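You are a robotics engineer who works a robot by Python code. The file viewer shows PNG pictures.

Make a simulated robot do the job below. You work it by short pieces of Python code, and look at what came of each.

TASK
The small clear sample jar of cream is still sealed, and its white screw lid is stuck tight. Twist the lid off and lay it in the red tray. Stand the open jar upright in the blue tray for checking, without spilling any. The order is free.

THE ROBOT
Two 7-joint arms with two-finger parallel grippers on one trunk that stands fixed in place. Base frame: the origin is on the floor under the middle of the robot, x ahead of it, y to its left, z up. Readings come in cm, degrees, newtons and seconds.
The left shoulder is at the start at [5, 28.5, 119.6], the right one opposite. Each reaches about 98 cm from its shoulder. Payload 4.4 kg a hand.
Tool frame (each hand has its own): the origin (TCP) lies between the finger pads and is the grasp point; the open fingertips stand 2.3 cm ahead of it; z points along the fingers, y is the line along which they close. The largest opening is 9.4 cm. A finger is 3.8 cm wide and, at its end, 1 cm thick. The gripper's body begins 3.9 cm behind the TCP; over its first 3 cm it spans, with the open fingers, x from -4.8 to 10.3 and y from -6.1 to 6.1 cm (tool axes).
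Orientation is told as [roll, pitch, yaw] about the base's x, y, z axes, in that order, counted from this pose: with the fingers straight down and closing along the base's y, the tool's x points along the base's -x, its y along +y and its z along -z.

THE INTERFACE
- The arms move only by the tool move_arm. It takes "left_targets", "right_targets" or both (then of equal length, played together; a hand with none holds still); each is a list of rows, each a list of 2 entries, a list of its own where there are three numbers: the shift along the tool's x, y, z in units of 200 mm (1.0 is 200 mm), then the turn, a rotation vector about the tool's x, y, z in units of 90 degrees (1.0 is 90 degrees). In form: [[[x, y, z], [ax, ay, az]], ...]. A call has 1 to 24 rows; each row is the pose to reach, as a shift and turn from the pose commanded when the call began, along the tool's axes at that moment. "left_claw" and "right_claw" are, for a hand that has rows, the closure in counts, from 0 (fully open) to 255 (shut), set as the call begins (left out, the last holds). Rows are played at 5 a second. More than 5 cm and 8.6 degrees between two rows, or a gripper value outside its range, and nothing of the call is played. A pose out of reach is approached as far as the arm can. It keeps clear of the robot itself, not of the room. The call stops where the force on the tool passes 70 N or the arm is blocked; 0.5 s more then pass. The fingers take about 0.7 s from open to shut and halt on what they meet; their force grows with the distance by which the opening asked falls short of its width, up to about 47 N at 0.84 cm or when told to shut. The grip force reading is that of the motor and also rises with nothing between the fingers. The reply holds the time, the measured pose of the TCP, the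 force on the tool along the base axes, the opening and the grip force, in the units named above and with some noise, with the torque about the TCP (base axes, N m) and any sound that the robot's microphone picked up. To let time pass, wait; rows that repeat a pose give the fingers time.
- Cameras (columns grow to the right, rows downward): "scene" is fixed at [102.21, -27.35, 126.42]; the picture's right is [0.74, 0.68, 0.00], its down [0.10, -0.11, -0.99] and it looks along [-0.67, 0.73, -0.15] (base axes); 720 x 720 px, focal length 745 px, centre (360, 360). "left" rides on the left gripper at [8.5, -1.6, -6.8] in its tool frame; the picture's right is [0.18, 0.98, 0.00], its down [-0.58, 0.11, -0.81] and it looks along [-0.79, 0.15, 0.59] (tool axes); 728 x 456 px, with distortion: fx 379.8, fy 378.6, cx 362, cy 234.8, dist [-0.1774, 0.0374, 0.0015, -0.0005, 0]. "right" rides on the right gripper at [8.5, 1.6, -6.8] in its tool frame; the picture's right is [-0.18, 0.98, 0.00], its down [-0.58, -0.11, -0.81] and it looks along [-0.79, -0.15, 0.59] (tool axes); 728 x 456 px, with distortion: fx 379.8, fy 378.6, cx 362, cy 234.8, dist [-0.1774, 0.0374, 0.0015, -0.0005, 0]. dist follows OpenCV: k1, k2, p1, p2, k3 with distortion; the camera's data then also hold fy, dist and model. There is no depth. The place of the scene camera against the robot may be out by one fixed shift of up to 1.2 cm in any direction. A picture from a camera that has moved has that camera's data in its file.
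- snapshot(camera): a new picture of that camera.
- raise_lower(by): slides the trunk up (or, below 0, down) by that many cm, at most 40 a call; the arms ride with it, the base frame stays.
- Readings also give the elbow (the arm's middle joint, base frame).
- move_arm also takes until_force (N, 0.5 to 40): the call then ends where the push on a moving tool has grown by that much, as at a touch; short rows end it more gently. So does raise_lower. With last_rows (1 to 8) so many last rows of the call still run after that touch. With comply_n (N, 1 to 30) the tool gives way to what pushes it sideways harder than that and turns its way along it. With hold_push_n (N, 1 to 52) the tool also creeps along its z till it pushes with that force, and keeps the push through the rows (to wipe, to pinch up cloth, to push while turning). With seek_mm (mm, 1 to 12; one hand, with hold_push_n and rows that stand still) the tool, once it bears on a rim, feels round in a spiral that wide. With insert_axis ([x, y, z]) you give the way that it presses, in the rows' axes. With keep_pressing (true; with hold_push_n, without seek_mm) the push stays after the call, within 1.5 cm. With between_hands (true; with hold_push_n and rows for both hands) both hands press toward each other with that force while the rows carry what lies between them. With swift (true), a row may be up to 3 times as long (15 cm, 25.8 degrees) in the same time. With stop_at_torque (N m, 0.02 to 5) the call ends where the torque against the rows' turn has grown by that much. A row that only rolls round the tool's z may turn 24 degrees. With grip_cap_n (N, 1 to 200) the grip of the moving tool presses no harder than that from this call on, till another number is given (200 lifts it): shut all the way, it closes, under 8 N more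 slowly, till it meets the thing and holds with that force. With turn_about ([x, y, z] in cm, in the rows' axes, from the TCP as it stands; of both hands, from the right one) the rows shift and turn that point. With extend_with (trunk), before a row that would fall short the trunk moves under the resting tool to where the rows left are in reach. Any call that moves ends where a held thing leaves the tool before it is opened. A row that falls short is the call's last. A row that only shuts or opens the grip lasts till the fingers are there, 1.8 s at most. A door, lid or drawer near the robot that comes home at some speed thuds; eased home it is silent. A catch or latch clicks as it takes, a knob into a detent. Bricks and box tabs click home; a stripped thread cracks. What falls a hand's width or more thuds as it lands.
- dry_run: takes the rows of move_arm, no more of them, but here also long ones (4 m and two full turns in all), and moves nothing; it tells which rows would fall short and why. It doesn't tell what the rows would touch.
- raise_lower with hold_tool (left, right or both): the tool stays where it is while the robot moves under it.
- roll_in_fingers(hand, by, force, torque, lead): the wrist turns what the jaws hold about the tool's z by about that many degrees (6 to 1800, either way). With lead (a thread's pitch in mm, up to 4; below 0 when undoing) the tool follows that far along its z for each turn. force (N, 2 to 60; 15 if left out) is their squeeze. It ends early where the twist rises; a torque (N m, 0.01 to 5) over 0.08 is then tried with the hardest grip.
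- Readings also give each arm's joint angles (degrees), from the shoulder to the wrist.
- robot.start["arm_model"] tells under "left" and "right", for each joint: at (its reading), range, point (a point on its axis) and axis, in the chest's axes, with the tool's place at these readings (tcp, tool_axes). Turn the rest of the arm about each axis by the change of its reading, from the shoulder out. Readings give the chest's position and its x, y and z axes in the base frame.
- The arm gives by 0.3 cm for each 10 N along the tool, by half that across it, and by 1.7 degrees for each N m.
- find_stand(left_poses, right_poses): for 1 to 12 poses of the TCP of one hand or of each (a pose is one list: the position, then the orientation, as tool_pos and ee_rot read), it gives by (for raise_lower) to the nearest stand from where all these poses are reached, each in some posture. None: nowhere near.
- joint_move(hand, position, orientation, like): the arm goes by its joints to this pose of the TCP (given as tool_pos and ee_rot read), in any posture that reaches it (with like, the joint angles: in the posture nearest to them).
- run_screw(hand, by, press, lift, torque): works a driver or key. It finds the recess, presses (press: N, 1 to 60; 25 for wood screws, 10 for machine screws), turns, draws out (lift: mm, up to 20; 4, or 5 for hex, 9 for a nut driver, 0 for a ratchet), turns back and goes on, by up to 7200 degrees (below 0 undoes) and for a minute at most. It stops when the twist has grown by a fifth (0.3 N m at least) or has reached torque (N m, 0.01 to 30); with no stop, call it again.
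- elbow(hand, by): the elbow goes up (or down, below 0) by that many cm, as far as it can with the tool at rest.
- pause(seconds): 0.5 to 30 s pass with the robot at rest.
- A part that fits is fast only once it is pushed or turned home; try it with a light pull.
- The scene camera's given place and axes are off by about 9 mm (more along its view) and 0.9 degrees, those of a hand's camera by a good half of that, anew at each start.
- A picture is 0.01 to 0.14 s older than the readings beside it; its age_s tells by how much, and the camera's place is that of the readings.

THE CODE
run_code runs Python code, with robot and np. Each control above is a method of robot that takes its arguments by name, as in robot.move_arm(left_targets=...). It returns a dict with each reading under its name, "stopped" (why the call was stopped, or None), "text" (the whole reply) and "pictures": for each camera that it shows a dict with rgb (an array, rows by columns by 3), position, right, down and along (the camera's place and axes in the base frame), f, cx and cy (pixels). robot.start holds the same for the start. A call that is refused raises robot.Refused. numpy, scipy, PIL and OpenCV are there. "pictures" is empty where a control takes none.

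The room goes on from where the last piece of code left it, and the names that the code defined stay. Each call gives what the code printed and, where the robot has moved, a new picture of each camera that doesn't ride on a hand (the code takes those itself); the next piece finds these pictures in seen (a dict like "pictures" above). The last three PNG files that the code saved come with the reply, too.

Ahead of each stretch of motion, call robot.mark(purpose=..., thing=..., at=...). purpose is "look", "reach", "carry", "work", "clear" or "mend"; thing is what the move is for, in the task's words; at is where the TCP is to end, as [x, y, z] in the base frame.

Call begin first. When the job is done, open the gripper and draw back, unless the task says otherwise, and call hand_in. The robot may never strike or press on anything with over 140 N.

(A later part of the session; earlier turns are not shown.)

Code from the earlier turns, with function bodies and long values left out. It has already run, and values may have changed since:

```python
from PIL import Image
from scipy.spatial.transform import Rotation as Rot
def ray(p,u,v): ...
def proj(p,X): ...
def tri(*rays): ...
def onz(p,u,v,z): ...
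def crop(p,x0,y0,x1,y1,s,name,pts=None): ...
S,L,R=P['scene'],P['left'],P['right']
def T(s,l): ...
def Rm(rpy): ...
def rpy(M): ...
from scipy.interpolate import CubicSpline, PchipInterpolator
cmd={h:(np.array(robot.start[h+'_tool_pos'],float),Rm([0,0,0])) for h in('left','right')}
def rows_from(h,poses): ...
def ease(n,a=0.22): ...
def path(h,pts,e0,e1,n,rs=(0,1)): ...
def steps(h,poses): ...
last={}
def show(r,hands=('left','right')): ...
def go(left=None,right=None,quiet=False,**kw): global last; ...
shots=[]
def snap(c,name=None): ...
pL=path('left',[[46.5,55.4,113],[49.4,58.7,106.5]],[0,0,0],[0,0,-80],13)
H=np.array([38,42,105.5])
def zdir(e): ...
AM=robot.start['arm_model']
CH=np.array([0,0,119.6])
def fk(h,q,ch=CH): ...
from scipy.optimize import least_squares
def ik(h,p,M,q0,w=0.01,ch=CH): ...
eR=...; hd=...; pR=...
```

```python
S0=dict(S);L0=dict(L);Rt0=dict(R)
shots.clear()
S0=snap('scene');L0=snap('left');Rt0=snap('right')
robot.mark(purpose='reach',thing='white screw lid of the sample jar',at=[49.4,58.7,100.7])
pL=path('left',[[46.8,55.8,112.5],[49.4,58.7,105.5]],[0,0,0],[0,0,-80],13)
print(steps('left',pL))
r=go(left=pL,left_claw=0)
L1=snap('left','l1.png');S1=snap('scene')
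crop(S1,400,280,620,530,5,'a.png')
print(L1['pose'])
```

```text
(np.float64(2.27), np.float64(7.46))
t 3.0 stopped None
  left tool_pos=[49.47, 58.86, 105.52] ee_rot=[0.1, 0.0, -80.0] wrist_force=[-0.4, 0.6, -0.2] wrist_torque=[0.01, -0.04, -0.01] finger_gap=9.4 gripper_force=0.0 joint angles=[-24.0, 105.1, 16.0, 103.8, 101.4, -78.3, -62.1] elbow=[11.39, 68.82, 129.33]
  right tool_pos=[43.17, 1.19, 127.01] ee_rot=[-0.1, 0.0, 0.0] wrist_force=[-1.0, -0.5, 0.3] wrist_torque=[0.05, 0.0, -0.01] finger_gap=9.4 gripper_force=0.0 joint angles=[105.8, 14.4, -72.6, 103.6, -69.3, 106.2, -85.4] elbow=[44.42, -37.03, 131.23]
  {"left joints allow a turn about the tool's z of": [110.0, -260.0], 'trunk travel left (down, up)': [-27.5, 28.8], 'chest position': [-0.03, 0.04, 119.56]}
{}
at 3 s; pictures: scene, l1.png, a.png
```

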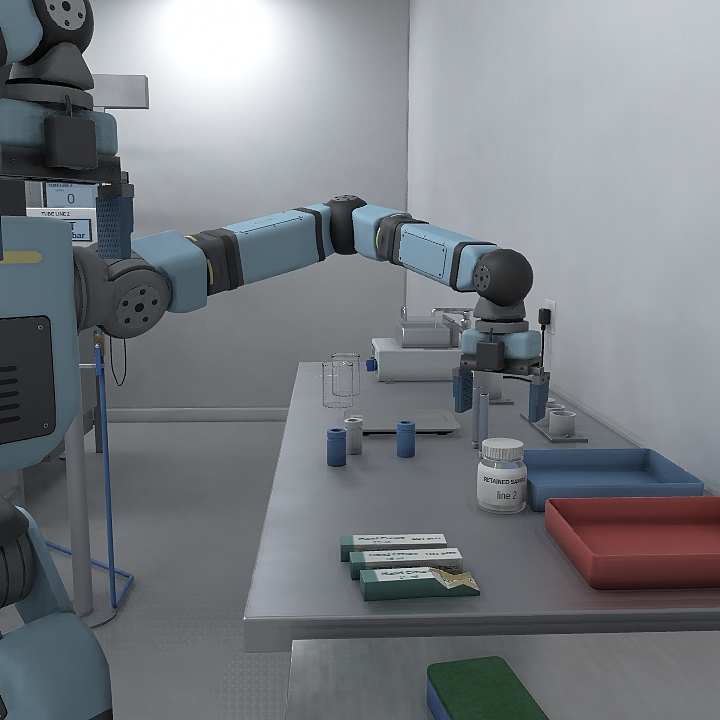

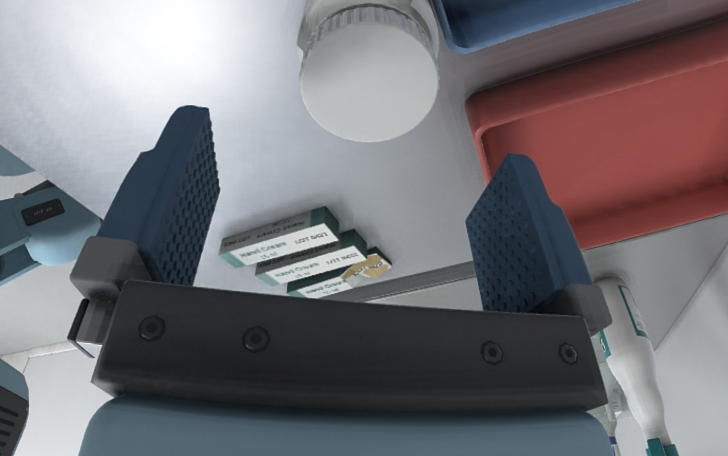

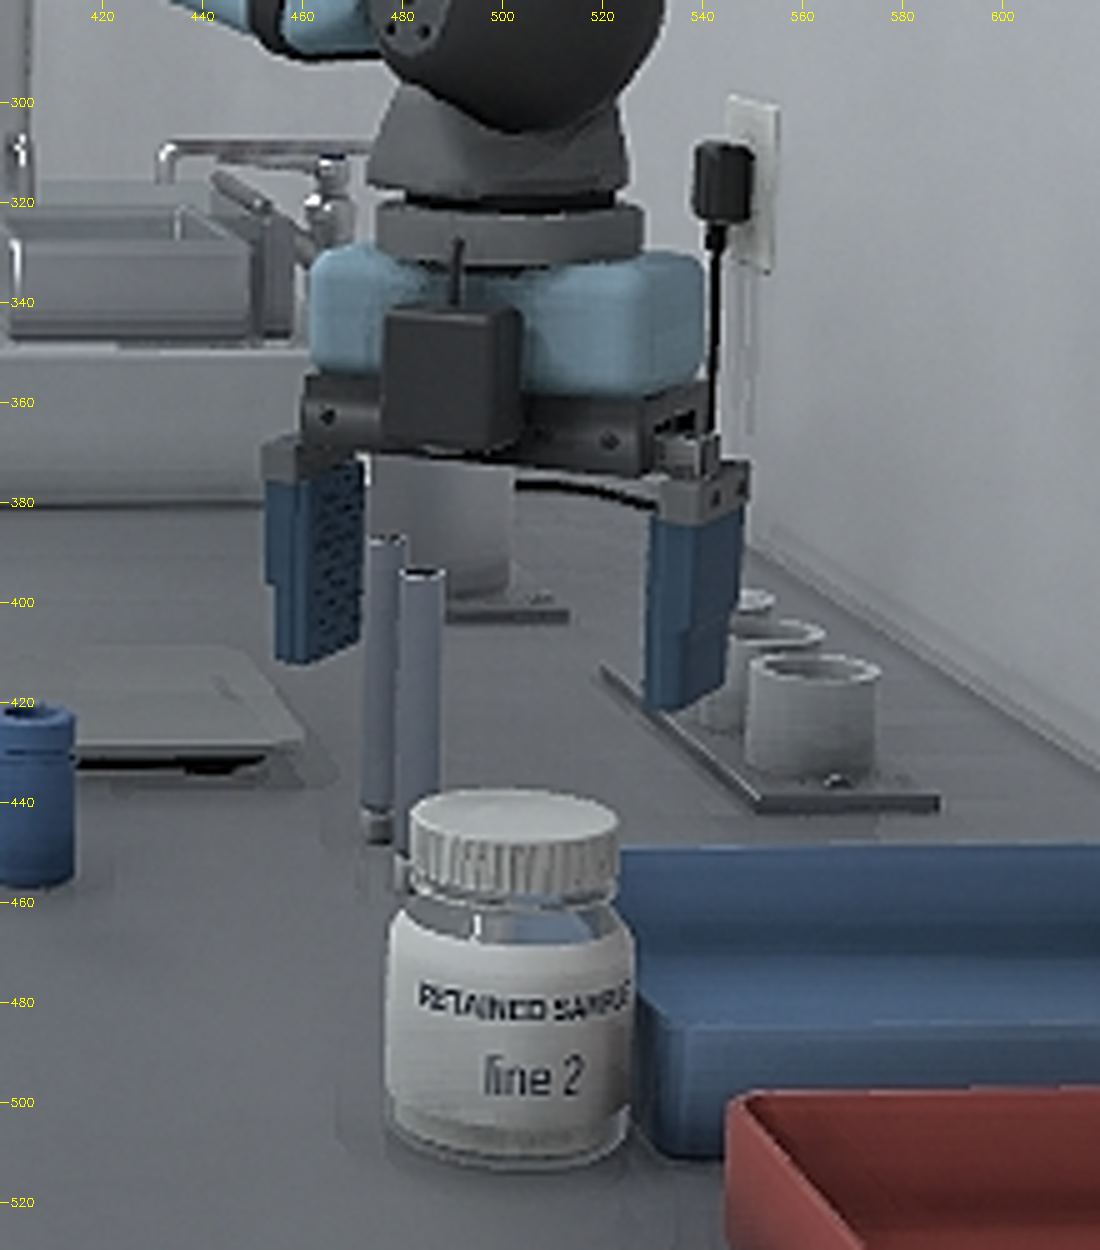

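```python
crop(L1,280,0,540,230,5,'a.png')
crop(L1,160,90,410,310,5,'b.png')
crop(S1,450,395,555,520,10,'c.png')
```

```text
at 3 s; pictures: a.png, b.png, c.png
```

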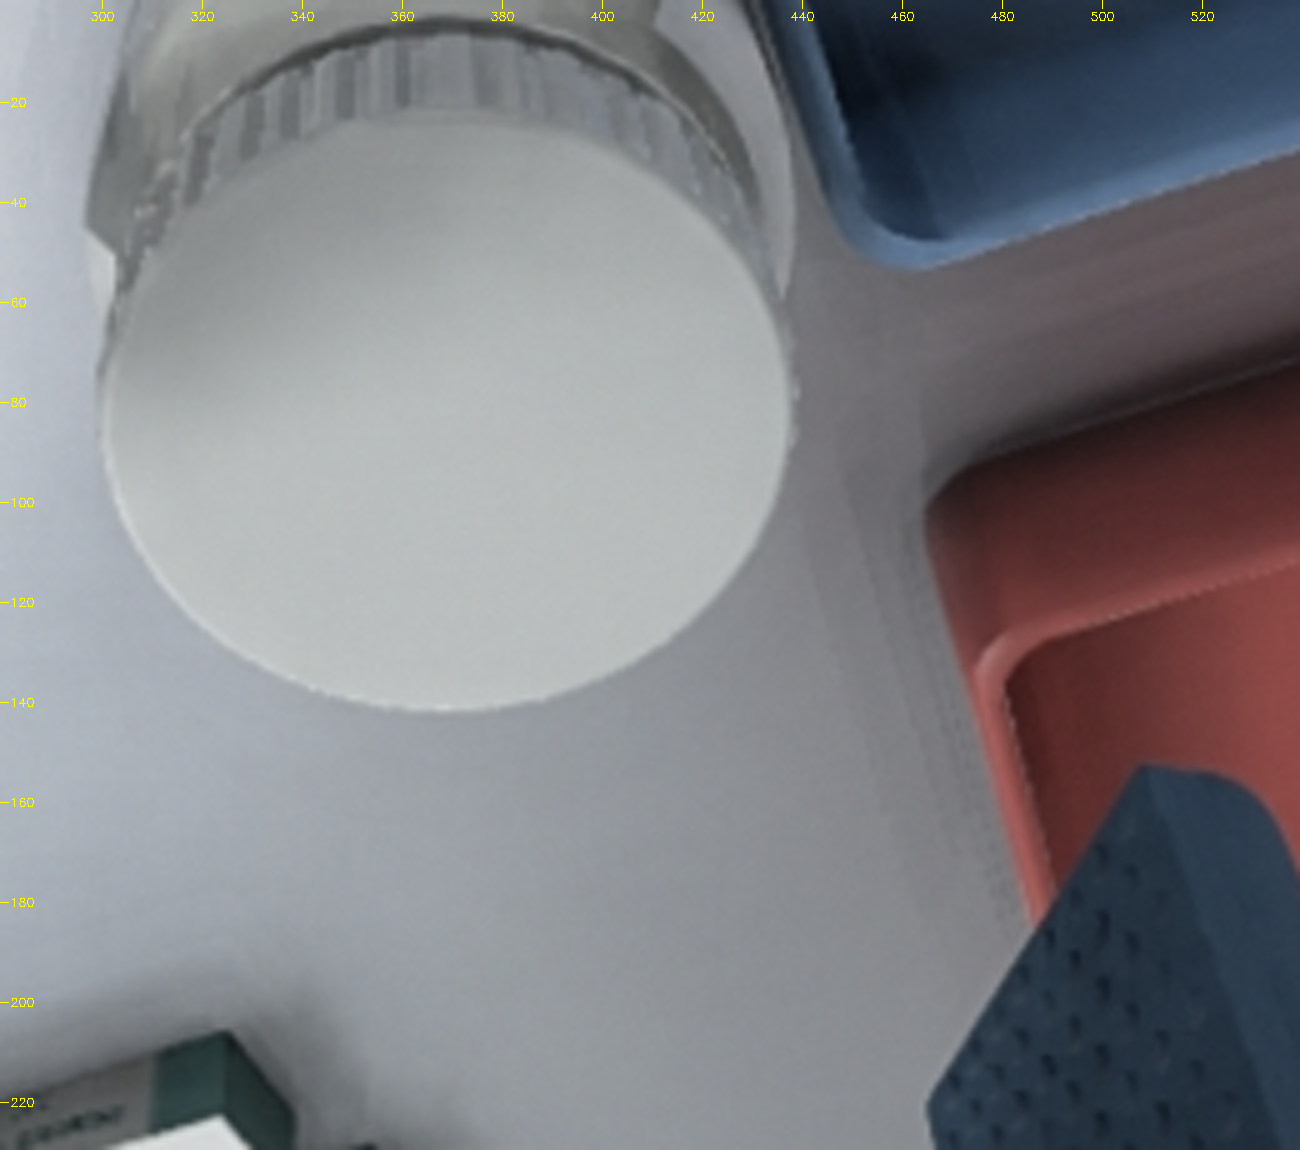

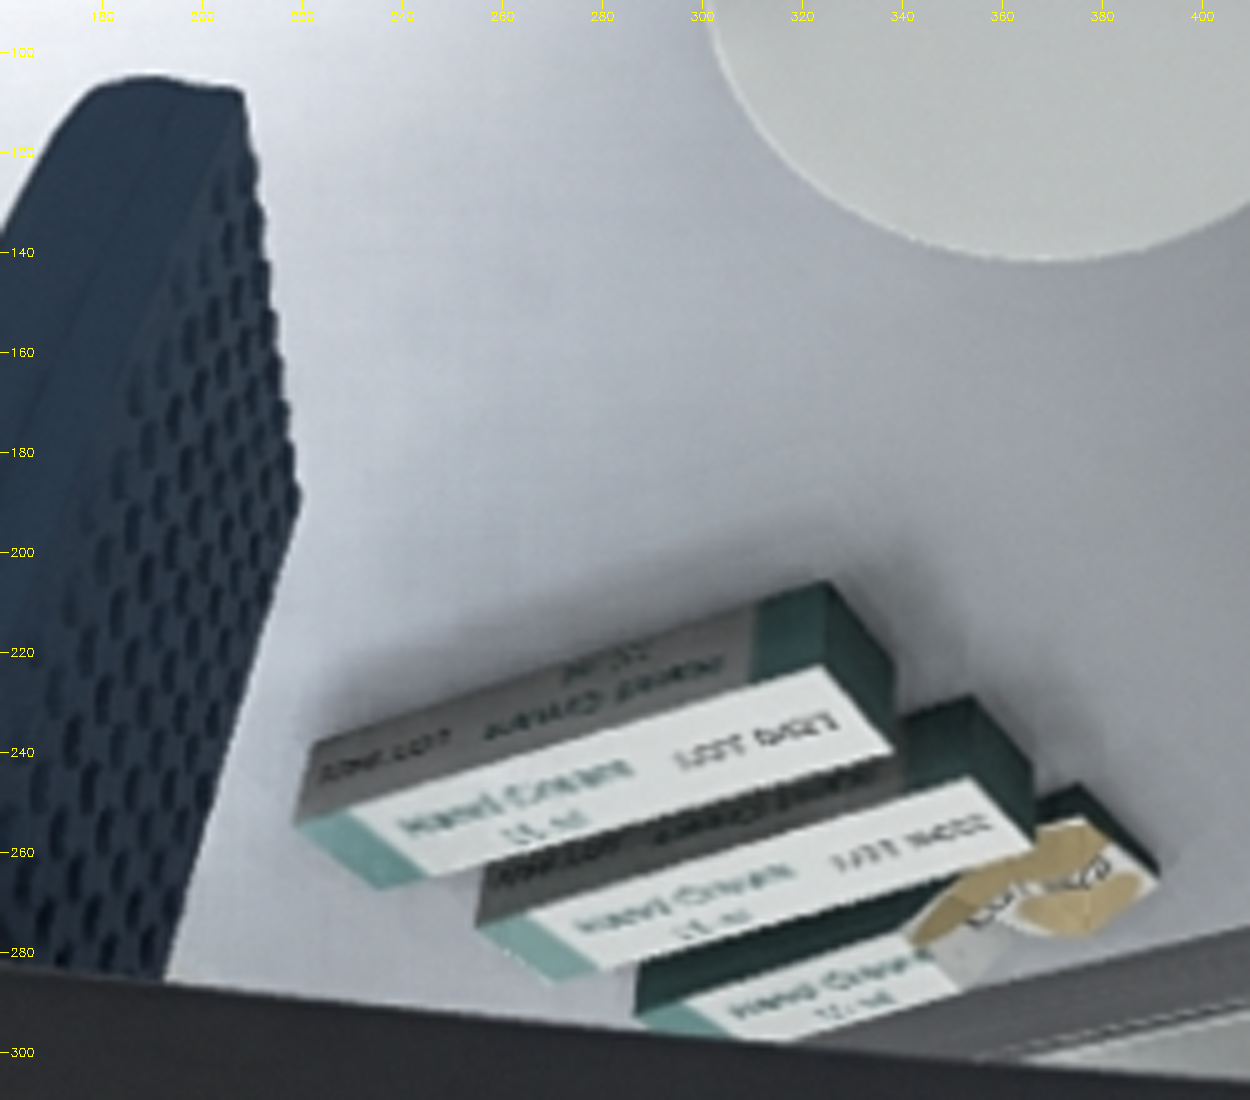

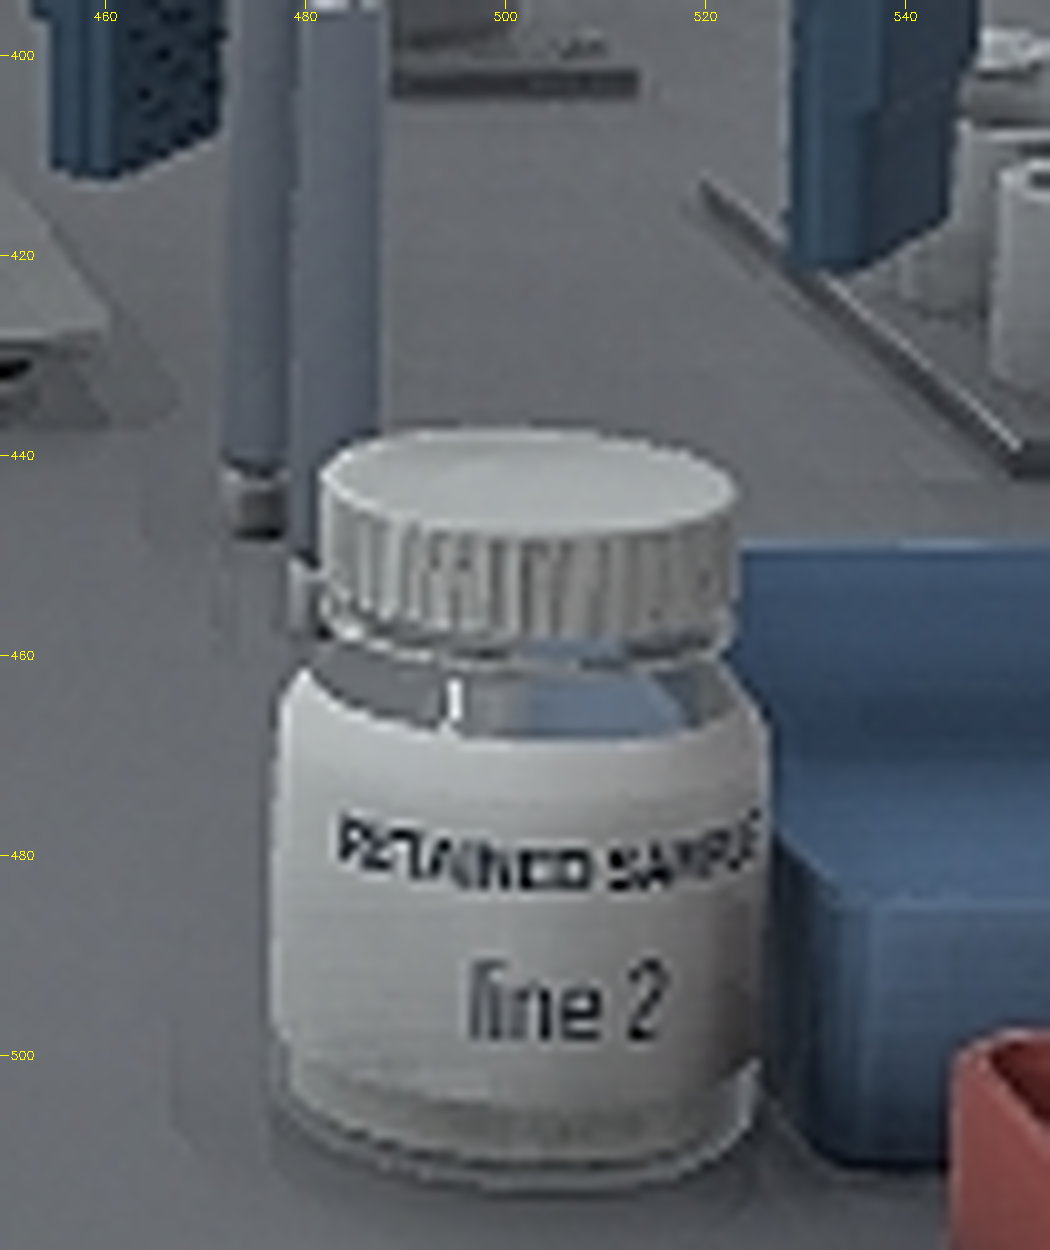

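```python
crop(Rt0,480,0,728,220,5,'a.png')
crop(Rt0,100,130,260,340,5,'b.png')
crop(S0,320,300,420,345,12,'c.png')
```

```text
at 3 s; pictures: a.png, b.png, c.png
```

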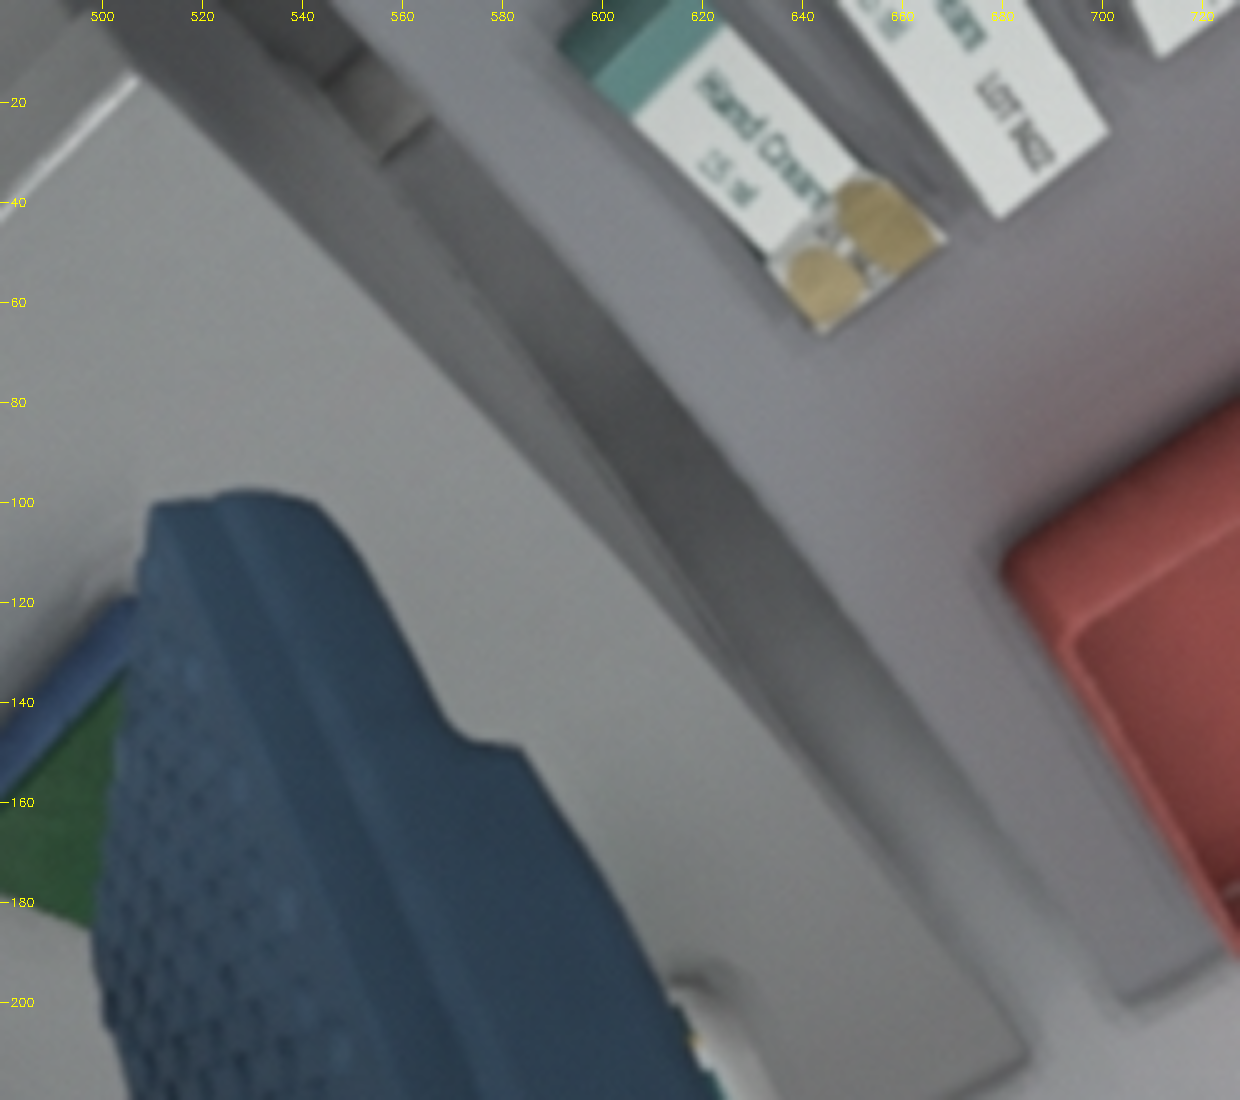

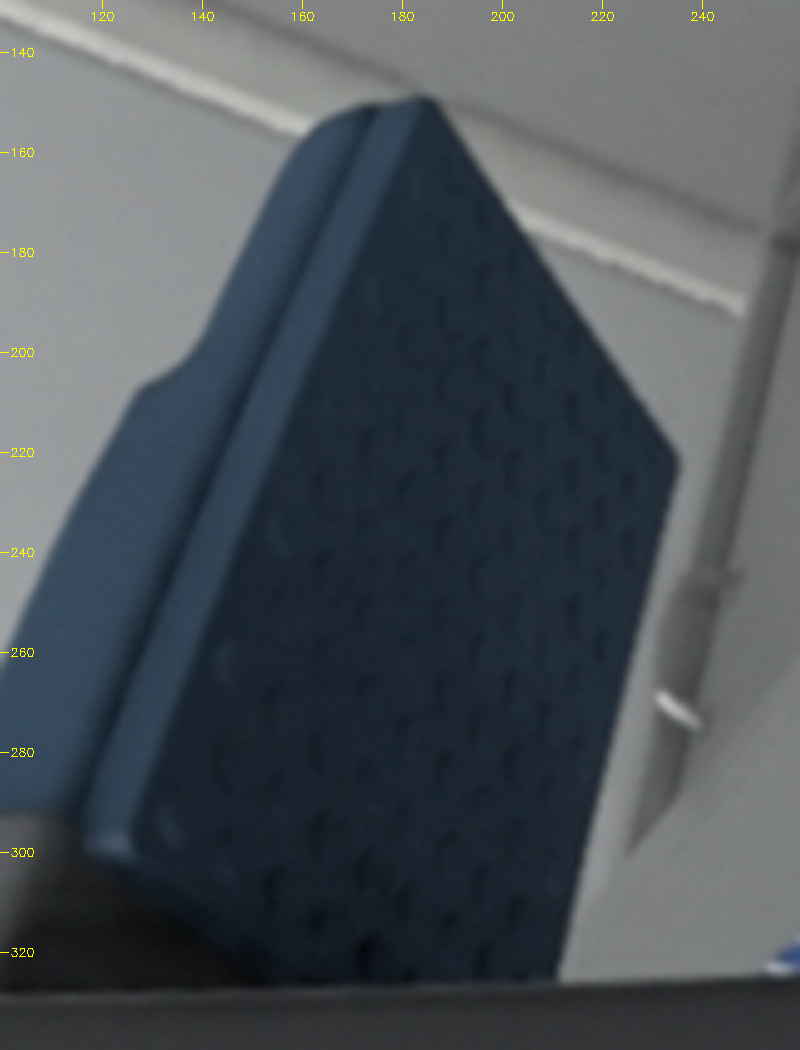

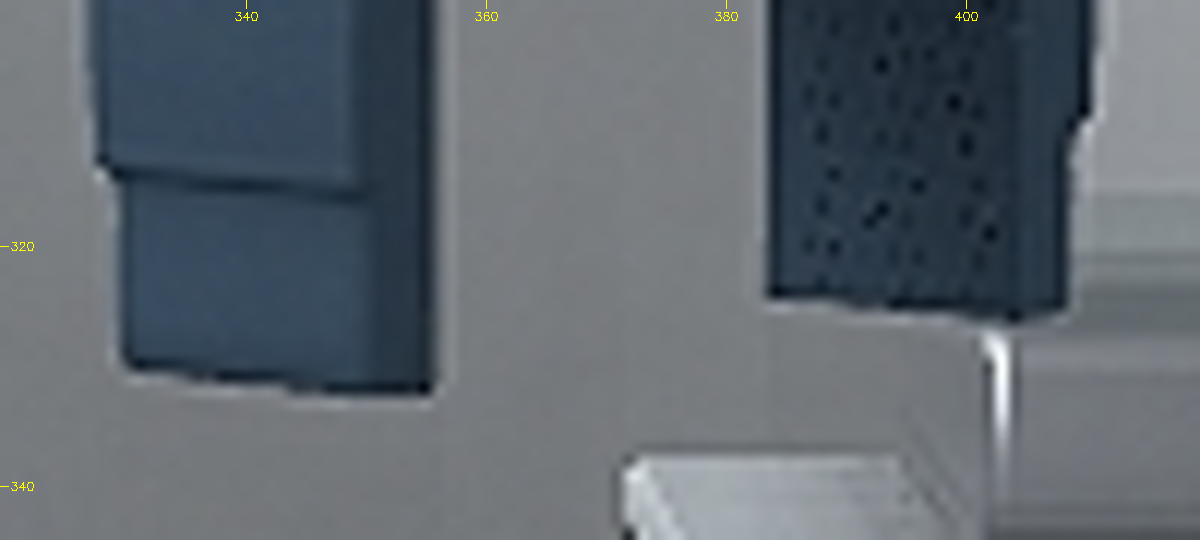

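```python
def pose_of(r,h): return np.array(r[h+'_tool_pos'],float),Rm(r[h+'_ee_rot'])
def tool_from_cam(p,h):
    s=1 if h=='left' else -1
    return None
pose0={h:pose_of(robot.start,h) for h in('left','right')};pose1=pose_of(last,'left')
def fix(p,c6):
    B=np.stack([p['right'],p['down'],p['along']],1)
    U,_,V=np.linalg.svd(B);B=U@V
    B2=B@Rot.from_rotvec(np.radians(c6[3:])).as_matrix()
    q=dict(p);q['position']=np.array(p['position'])+B@c6[:3];q['right'],q['down'],q['along']=B2.T
    return q
def cp(x0,y0,s,l): return [(x0+a/s-.5,y0+b/s-.5) for a,b in l]
views=dict(S=(S0,0),L0=(L0,1),L1=(L1,1),R0=(Rt0,2))
fing=[('L1',pose1,(1,-1),(208.3,107.3)),('L1',pose1,(-1,-1),(219.5,188.5)),('L1',pose1,(1,1),(507.5,152)),('L1',pose1,(-1,1),(464.5,220)),
('R0',pose0['right'],(1,-1),(185.5,148)),('R0',pose0['right'],(-1,-1),(235.3,221.5)),('R0',pose0['right'],(1,1),(509.5,100)),('R0',pose0['right'],(-1,1),(497.5,187)),
('S',pose0['left'],(-1,-1),(355.7,332.2)),('S',pose0['left'],(1,1),(383.2,324.3)),('S',pose0['left'],(-1,1),(403.5,326.2)),
('S',pose1,(-1,-1),(460,412.3)),('S',pose1,(1,-1),(471.5,407.5)),('S',pose1,(-1,1),(528.2,421.3)),
('S',pose0['right'],(1,1),(97,257.5)),('S',pose0['right'],(-1,1),(120,258.2))]
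feat=[dict(S=(339.5,534.5),L0=(204.5,22),L1=(218.3,254.3)),dict(S=(340,544),L0=(186,40),L1=(235,267.5)),
dict(S=(442.5,533.3),L0=(296.5,113),L1=(323.8,222.3)),dict(S=(446.3,542.5),L0=(277,125.5),L1=(338,239.3),R0=(711.5,11)),
dict(S=(349,551.5),L0=(180,60),L1=(254,274)),dict(S=(456,547.5),L0=(273,137),L1=(353,244.3),R0=(701.5,25.7)),
dict(S=(461.8,557),L1=(366.5,258.8),R0=(679.3,43.5)),dict(L0=(211,13.5),L1=(222,238)),dict(L0=(298,102),L1=(325,205.3)),
dict(S=(479.3,590.3),L0=(237,163),L1=(391.5,264.5),R0=(643.5,66))]
lid=dict(L1=cp(280,0,5,[(447,712),(300,685),(200,625),(130,535),(104,430),(125,320),(200,205),(300,140),(450,115),(600,150),(700,220),(770,320),(792,410),(765,525),(700,612),(600,678)]),
L0=cp(400,50,5,[(400,672),(330,658),(285,615),(276,570),(300,515),(360,470),(430,450),(500,455),(550,478),(578,512)]),
S=cp(450,395,10,[(320,478),(400,440),(520,428),(650,440),(738,488),(660,527),(530,535),(400,520)]))
th=np.linspace(0,2*np.pi,721)
def circ(c,r): return np.stack([c[0]+r*np.cos(th),c[1]+r*np.sin(th),0*th+c[2]],1)
def cres(uv,pts):
    out=[]
    for p in pts:
        i=np.argmin(((uv[:-1]-p)**2).sum(1));t=uv[i+1]-uv[i-1 if i else -2];t/=np.linalg.norm(t)
        d=np.array(p)-uv[i];out.append(t[0]*d[1]-t[1]*d[0])
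    return out
F0=np.array([tri(*[ray(views[k][0],*v) for k,v in f.items()])[0] for f in feat])
def res(x):
    C=x[:18].reshape(3,6);abc=x[18:21];lc=x[21:25];F=x[25:].reshape(-1,3)
    V={k:fix(p,C[i]) for k,(p,i) in views.items()}
    o=[]
    for k,(p,M),(sx,sy),uv in fing:
        o+=list((proj(V[k],p+M@(abc*[sx,sy,1]))[0]-uv)/(0.8 if k=='S' else 2.0))
    for f,X in zip(feat,F):
        for k,uv in f.items(): o+=list((proj(V[k],X)[0]-uv)/0.8)
    for k,pts in lid.items(): o+=[v/0.8 for v in cres(proj(V[k],circ(lc,lc[3])),pts)]
    o+=list(C[0]/[.7,.7,1,.6,.6,.6])+list(C[1]/[.35,.35,.35,.4,.4,.4])+list(C[2]/[.35,.35,.35,.4,.4,.4])
    o+=list((abc-[1.85,4.7,2.3])/[.15,.1,.1])
    return np.array(o)
x0=np.r_[np.zeros(18),1.85,4.7,2.3,49.4,58.7,99.8,2.8,F0.ravel()]
s=least_squares(res,x0,loss='soft_l1',diff_step=None,x_scale=1.0)
C=s.x[:18].reshape(3,6);print(C,s.x[18:21],'\nlid',s.x[21:25]);print(s.x[25:].reshape(-1,3));print(s.fun.round(1))
print(np.sqrt(np.diag(np.linalg.inv(s.jac.T@s.jac)))[18:25])
Sf=fix(S0,C[0]);lc=s.x[21:25]
def zat(p,uv,c,r):
    o,d=ray(p,*uv);dd=d[:2];oc=o[:2]-c[:2]
    t=min(np.roots([dd@dd,2*oc@dd,oc@oc-r*r]).real);return round(o[2]+t*d[2],2)
print('lid top',zat(Sf,(502.5,448),lc,lc[3]),'lid bottom',zat(Sf,(502.5,458.3),lc,lc[3]),'jar bottom',zat(Sf,(502.5,513.3),lc,3.25),'label top',zat(Sf,(502.5,468),lc,3.2))
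print('lid bottom L1',zat(fix(L1,C[1]),(369,6),lc,lc[3]))
```

```text
[[ 0.48  0.4   0.41 -0.15  0.11 -0.24]
 [ 0.08  0.13 -0.59  0.19  0.6   0.01]
 [ 0.37 -0.27  0.33 -0.08 -0.07 -0.21]] [1.84 4.81 2.29] 
lid [49.73 59.65 99.16  2.77]
[[44.19 33.29 92.12]
 [46.09 31.41 92.11]
 [52.76 41.98 92.11]
 [54.71 40.04 92.12]
 [48.23 30.6  92.06]
 [56.33 39.68 92.1 ]
 [58.43 37.82 92.14]
 [44.2  33.31 90.11]
 [52.78 41.93 90.09]
 [62.44 35.23 90.5 ]]
[ 0.1 -0.3 -0.3  0.5 -0.4  0.2 -0.1 -0.3  0.1  0.3  0.2 -0.5 -0.2 -0.7  0.3  1.1 -1.4  0.1 -0.5 -0.2  0.2  0.1  0.6  0.1  0.1  0.  -0.2  0.1  0.8 -0.  -0.3 -0.1  0.2
  0.3  0.   0.2 -0.4  0.1  0.2 -0.2 -0.4  0.1 -0.1 -0.5  0.  -0.1  0.  -0.2  0.1  0.1 -0.1 -0.2 -0.1  0.   0.1 -0.2 -0.   0.1 -0.1  0.1  0.1 -0.   0.   0.2  0.  -0.2
  0.3 -0.2  0.2  0.3 -0.4 -0.3  0.1  0.3 -0.   0.3  0.2 -0.2  0.1 -0.2  0.2  0.2  0.1 -0.2  0.1  0.1 -0.2  0.5  1.6 -0.3 -0.3  1.   0.   0.4  0.1 -0.1 -0.1 -0.2 -0.5
 -0.9  0.7  1.4  0.4 -0.8 -1.6 -0.8  0.5  0.3 -0.  -0.1  1.   0.4 -0.3  0.1  0.6  0.2 -0.3 -0.6  0.3  1.9  0.7 -0.7  0.1  0.7  0.4 -0.2  0.2  0.6  0.7  0.6  0.4 -0.2
  0.2 -0.4  0.2  0.4 -1.7  0.5  1.5  0.   1.  -0.8  0.9 -0.2 -0.2 -0.5 -0.   1.1 -0.1]
[0.03 0.04 0.1  0.04 0.04 0.11 0.02]
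lid top 99.14 lid bottom 97.72 jar bottom 90.21 label top 96.5
lid bottom L1 97.51
at 3 s; pictures: none, as the robot has not moved
```

```python
cmd['left']=(np.array([49.45,58.82,105.52]),Rm([0,0,-80]))
robot.mark(purpose='reach',thing='white screw lid of the sample jar',at=[49.73,59.65,100.12])
pL=path('left',[[49.72,59.6,102.5],[49.73,59.65,100.12]],[0,0,-80],[0,0,-80],6)
r=go(left=pL,left_claw=50)
L2=snap('left','l2.png');S2=snap('scene');pose2=pose_of(r,'left')
crop(S2,450,395,555,520,10,'a.png',proj(fix(S2,C[0]),circ(lc,lc[3])[::20]))
crop(L2,200,60,520,300,4,'b.png',proj(fix(L2,C[1]),circ(lc,lc[3])[::10]))
```

```text
t 4.7 stopped None
  left tool_pos=[49.68, 59.57, 100.18] ee_rot=[0.1, 0.1, -80.0] wrist_force=[-0.3, -0.8, -0.2] wrist_torque=[0.01, 0.0, 0.01] finger_gap=7.61 gripper_force=0.0 joint angles=[-30.8, 105.6, 15.5, 102.5, 100.0, -71.4, -62.8] elbow=[12.75, 68.78, 128.54]
  right tool_pos=[43.18, 1.17, 127.01] ee_rot=[-0.1, 0.0, 0.0] wrist_force=[-0.6, 0.4, -0.5] wrist_torque=[0.0, -0.02, 0.01] finger_gap=9.4 gripper_force=0.1 joint angles=[105.8, 14.4, -72.6, 103.6, -69.3, 106.2, -85.4] elbow=[44.42, -37.03, 131.23]
  {"left joints allow a turn about the tool's z of": [110.0, -260.0], 'trunk travel left (down, up)': [-27.5, 28.8], 'chest position': [-0.01, 0.02, 119.56]}
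at 5 s; pictures: scene, l2.png, a.png, b.png
```

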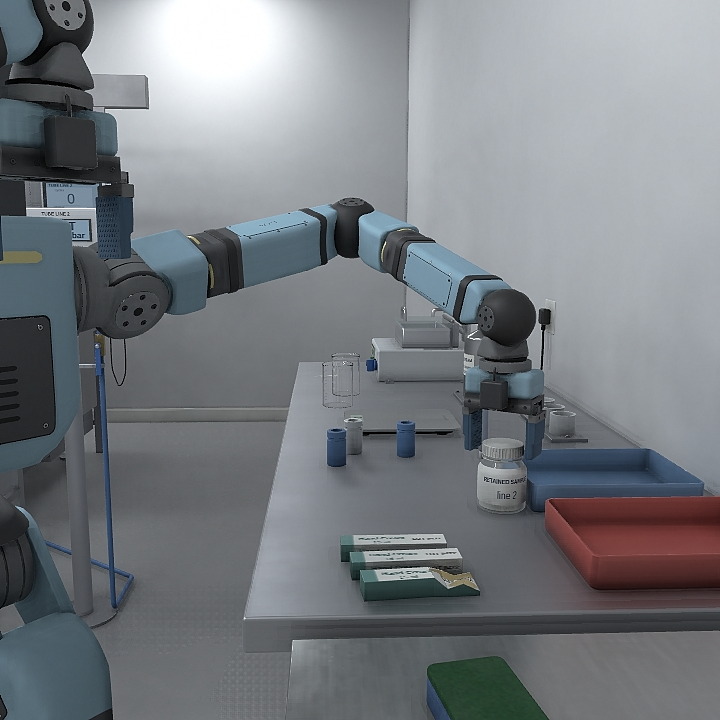

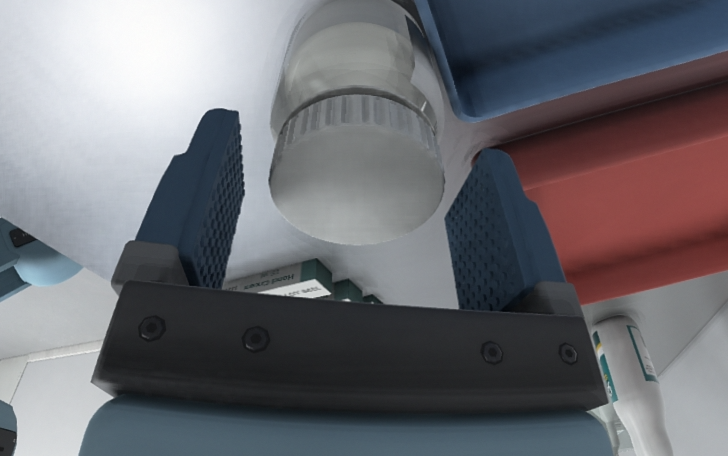

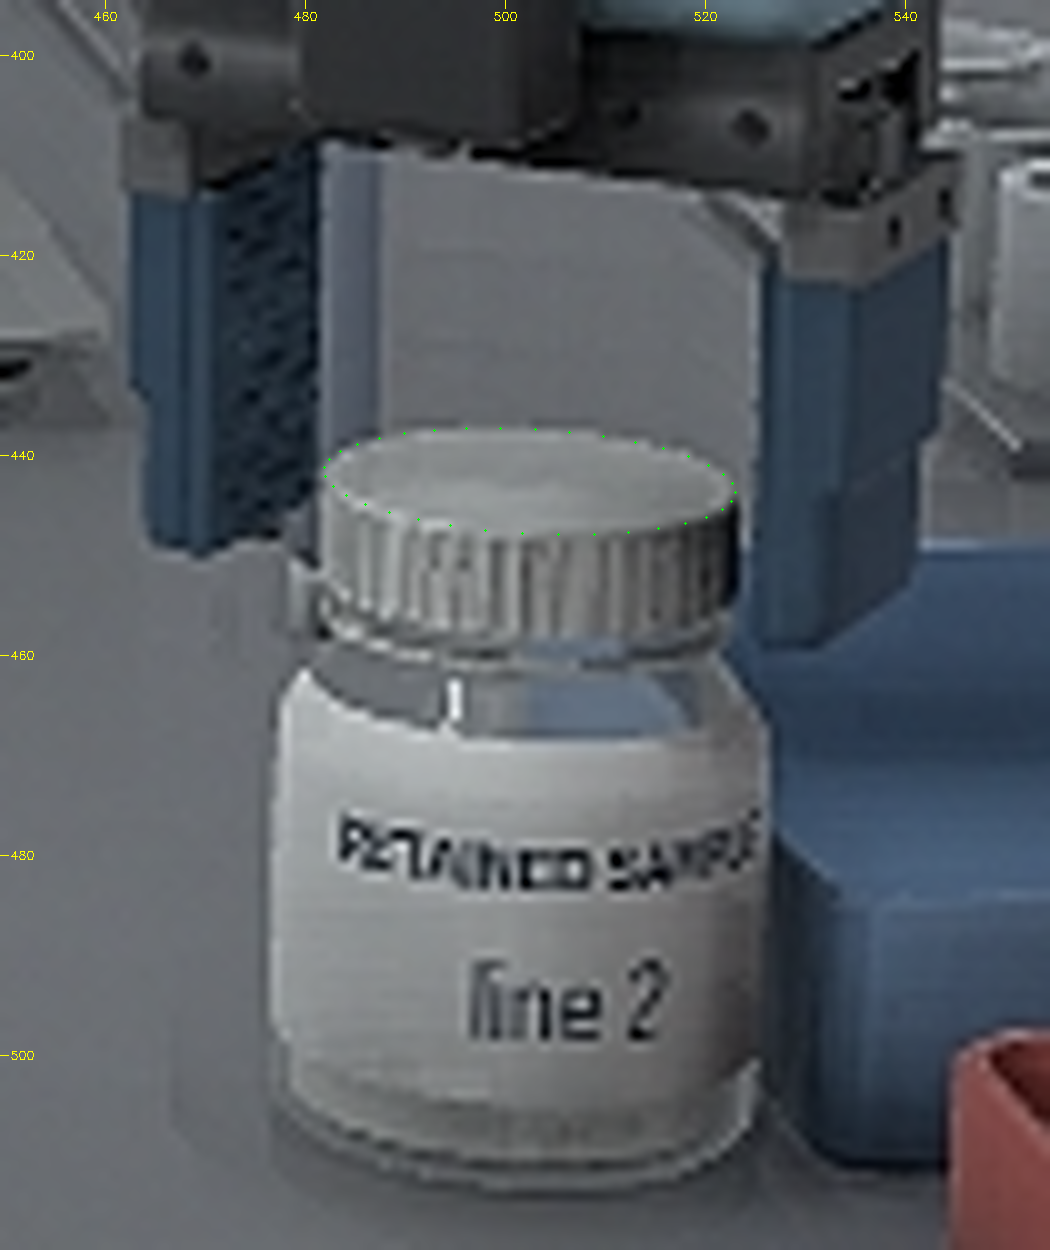

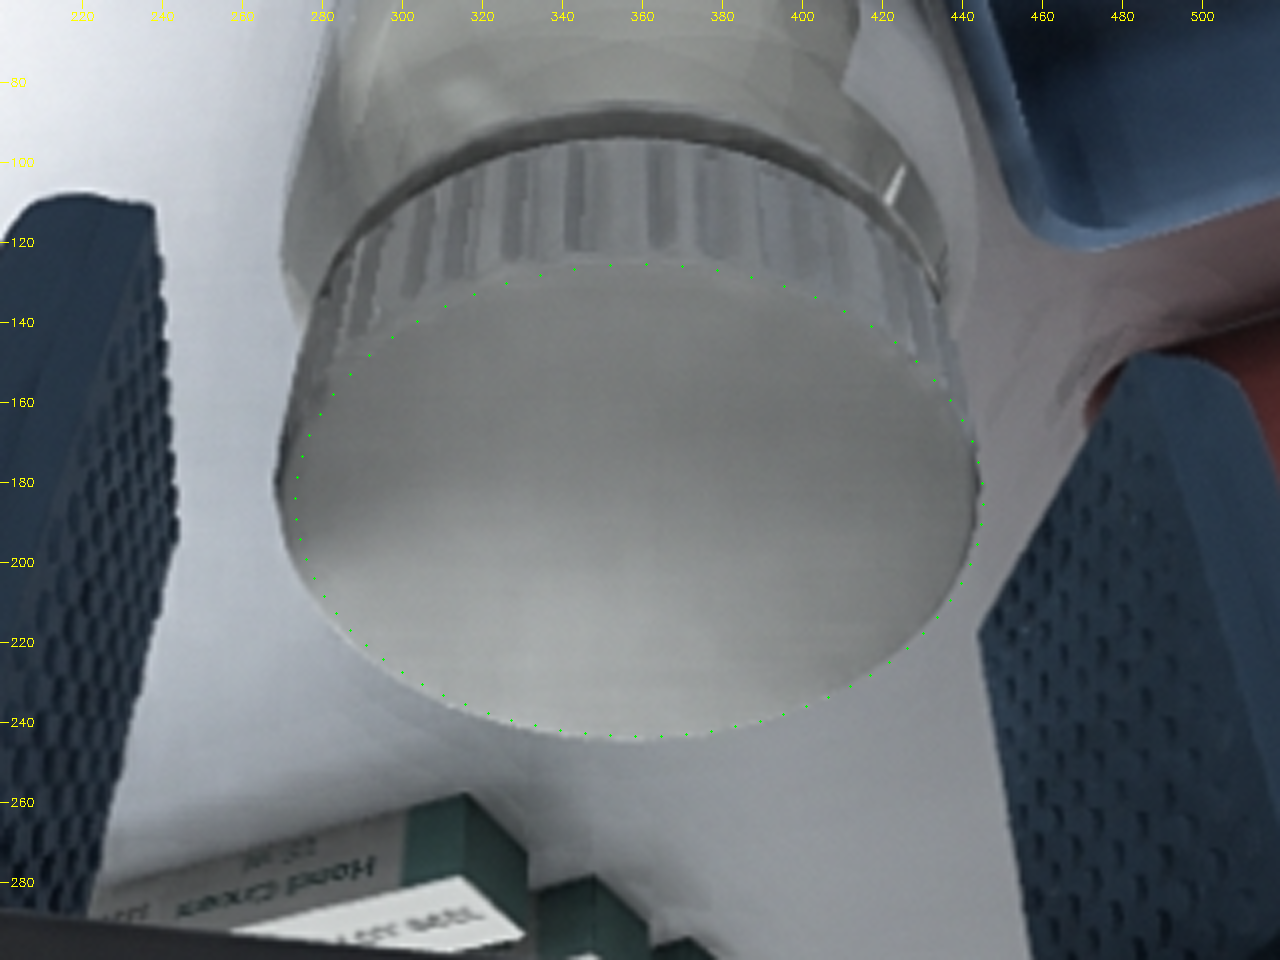

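```python
p=cmd['left'][0]+[-0.02,0.06,-0.1]
r=go(left=[(p,cmd['left'][1])],left_claw=255)
L3=snap('left','l3.png')
H=np.array([39,38,108.]);eR=[0,-100,105]
# jar axis 0.3 cm ahead of the right TCP, right TCP 3.1 cm over the jar's bottom
dzL=r['left_tool_pos'][2]-90.1
J=H+0.3*np.array([np.cos(np.radians(105)),np.sin(np.radians(105)),0]);PL=np.array([J[0],J[1],H[2]-3.1+dzL])
print(dzL,PL)
```

```text
t 5.5 stopped None
  left tool_pos=[49.68, 59.57, 100.13] ee_rot=[0.2, 0.1, -80.0] wrist_force=[1.5, 0.8, 3.0] wrist_torque=[-0.02, 0.02, 0.0] finger_gap=5.43 gripper_force=47.1 joint angles=[-31.0, 105.7, 15.5, 102.5, 100.0, -71.3, -62.8] elbow=[13.11, 68.8, 128.82]
  right tool_pos=[43.16, 1.16, 127.01] ee_rot=[-0.1, 0.0, 0.0] wrist_force=[-0.7, -0.7, 0.2] wrist_torque=[-0.02, 0.01, 0.0] finger_gap=9.4 gripper_force=0.1 joint angles=[105.8, 14.4, -72.6, 103.6, -69.3, 106.2, -85.4] elbow=[44.59, -37.11, 131.21]
  {"left joints allow a turn about the tool's z of": [110.0, -260.0], 'trunk travel left (down, up)': [-27.5, 28.8], 'chest position': [-0.03, 0.02, 119.56]}
10.030000000000001 [ 38.92  38.29 114.93]
at 6 s; pictures: scene, l3.png
```

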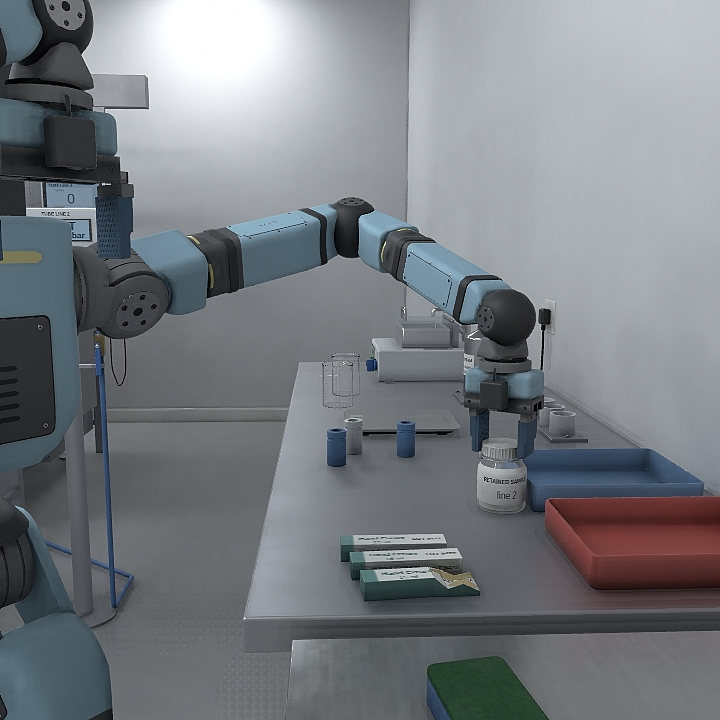

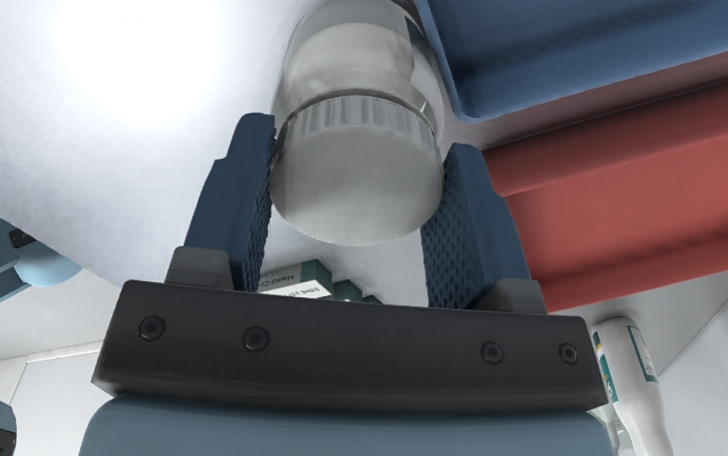

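```python
p0=cmd['left'][0]
pL=path('left',[p0+[-0.3,-0.4,3.5],[46,52,110.5],PL],[0,0,-80],[0,0,-190],21,rs=(0.08,1))
pre=H-zdir(eR)*7.5
pR=path('right',[pre],[0,0,0],eR,21)
print(steps('left',pL),steps('right',pR))
d=robot.dry_run(left_targets=rows_from('left',pL),right_targets=rows_from('right',pR))['text'];print(d)
if 'every row' in d:
    robot.mark(purpose='carry',thing='sealed sample jar, to the right hand',at=PL.round(1).tolist())
    r=go(left=pL,right=pR,right_claw=0)
    R4=snap('right','r4.png');L4=snap('left','l4.png');S4=snap('scene');rd4=r
    crop(S4,200,200,420,460,5,'a.png')
```

```text
(np.float64(1.95), np.float64(6.9)) (np.float64(2.08), np.float64(8.37))
every row is in reach
t 10.3 stopped None
  left tool_pos=[38.72, 38.12, 114.96] ee_rot=[-0.2, 0.0, 170.2] wrist_force=[0.5, -0.6, -0.4] wrist_torque=[-0.01, 0.05, -0.01] finger_gap=5.43 gripper_force=46.2 joint angles=[-18.6, 110.7, 30.7, 132.2, 111.5, -84.9, -139.8] elbow=[11.74, 67.74, 134.03]
  right tool_pos=[41.06, 30.78, 106.75] ee_rot=[-179.7, -80.1, -75.4] wrist_force=[0.6, 1.0, -0.1] wrist_torque=[0.01, 0.01, 0.0] finger_gap=9.4 gripper_force=0.0 joint angles=[73.4, -2.7, -95.0, 88.6, -146.8, -18.8, -139.2] elbow=[45.39, -24.58, 107.5]
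  {"left joints allow a turn about the tool's z of": [30.0, -330.0], "right joints allow a turn about the tool's z of": [330.0, -40.0], 'trunk travel left (down, up)': [-27.5, 28.8], 'chest position': [-0.05, -0.02, 119.72]}
at 10 s; pictures: scene, r4.png, l4.png, a.png
```

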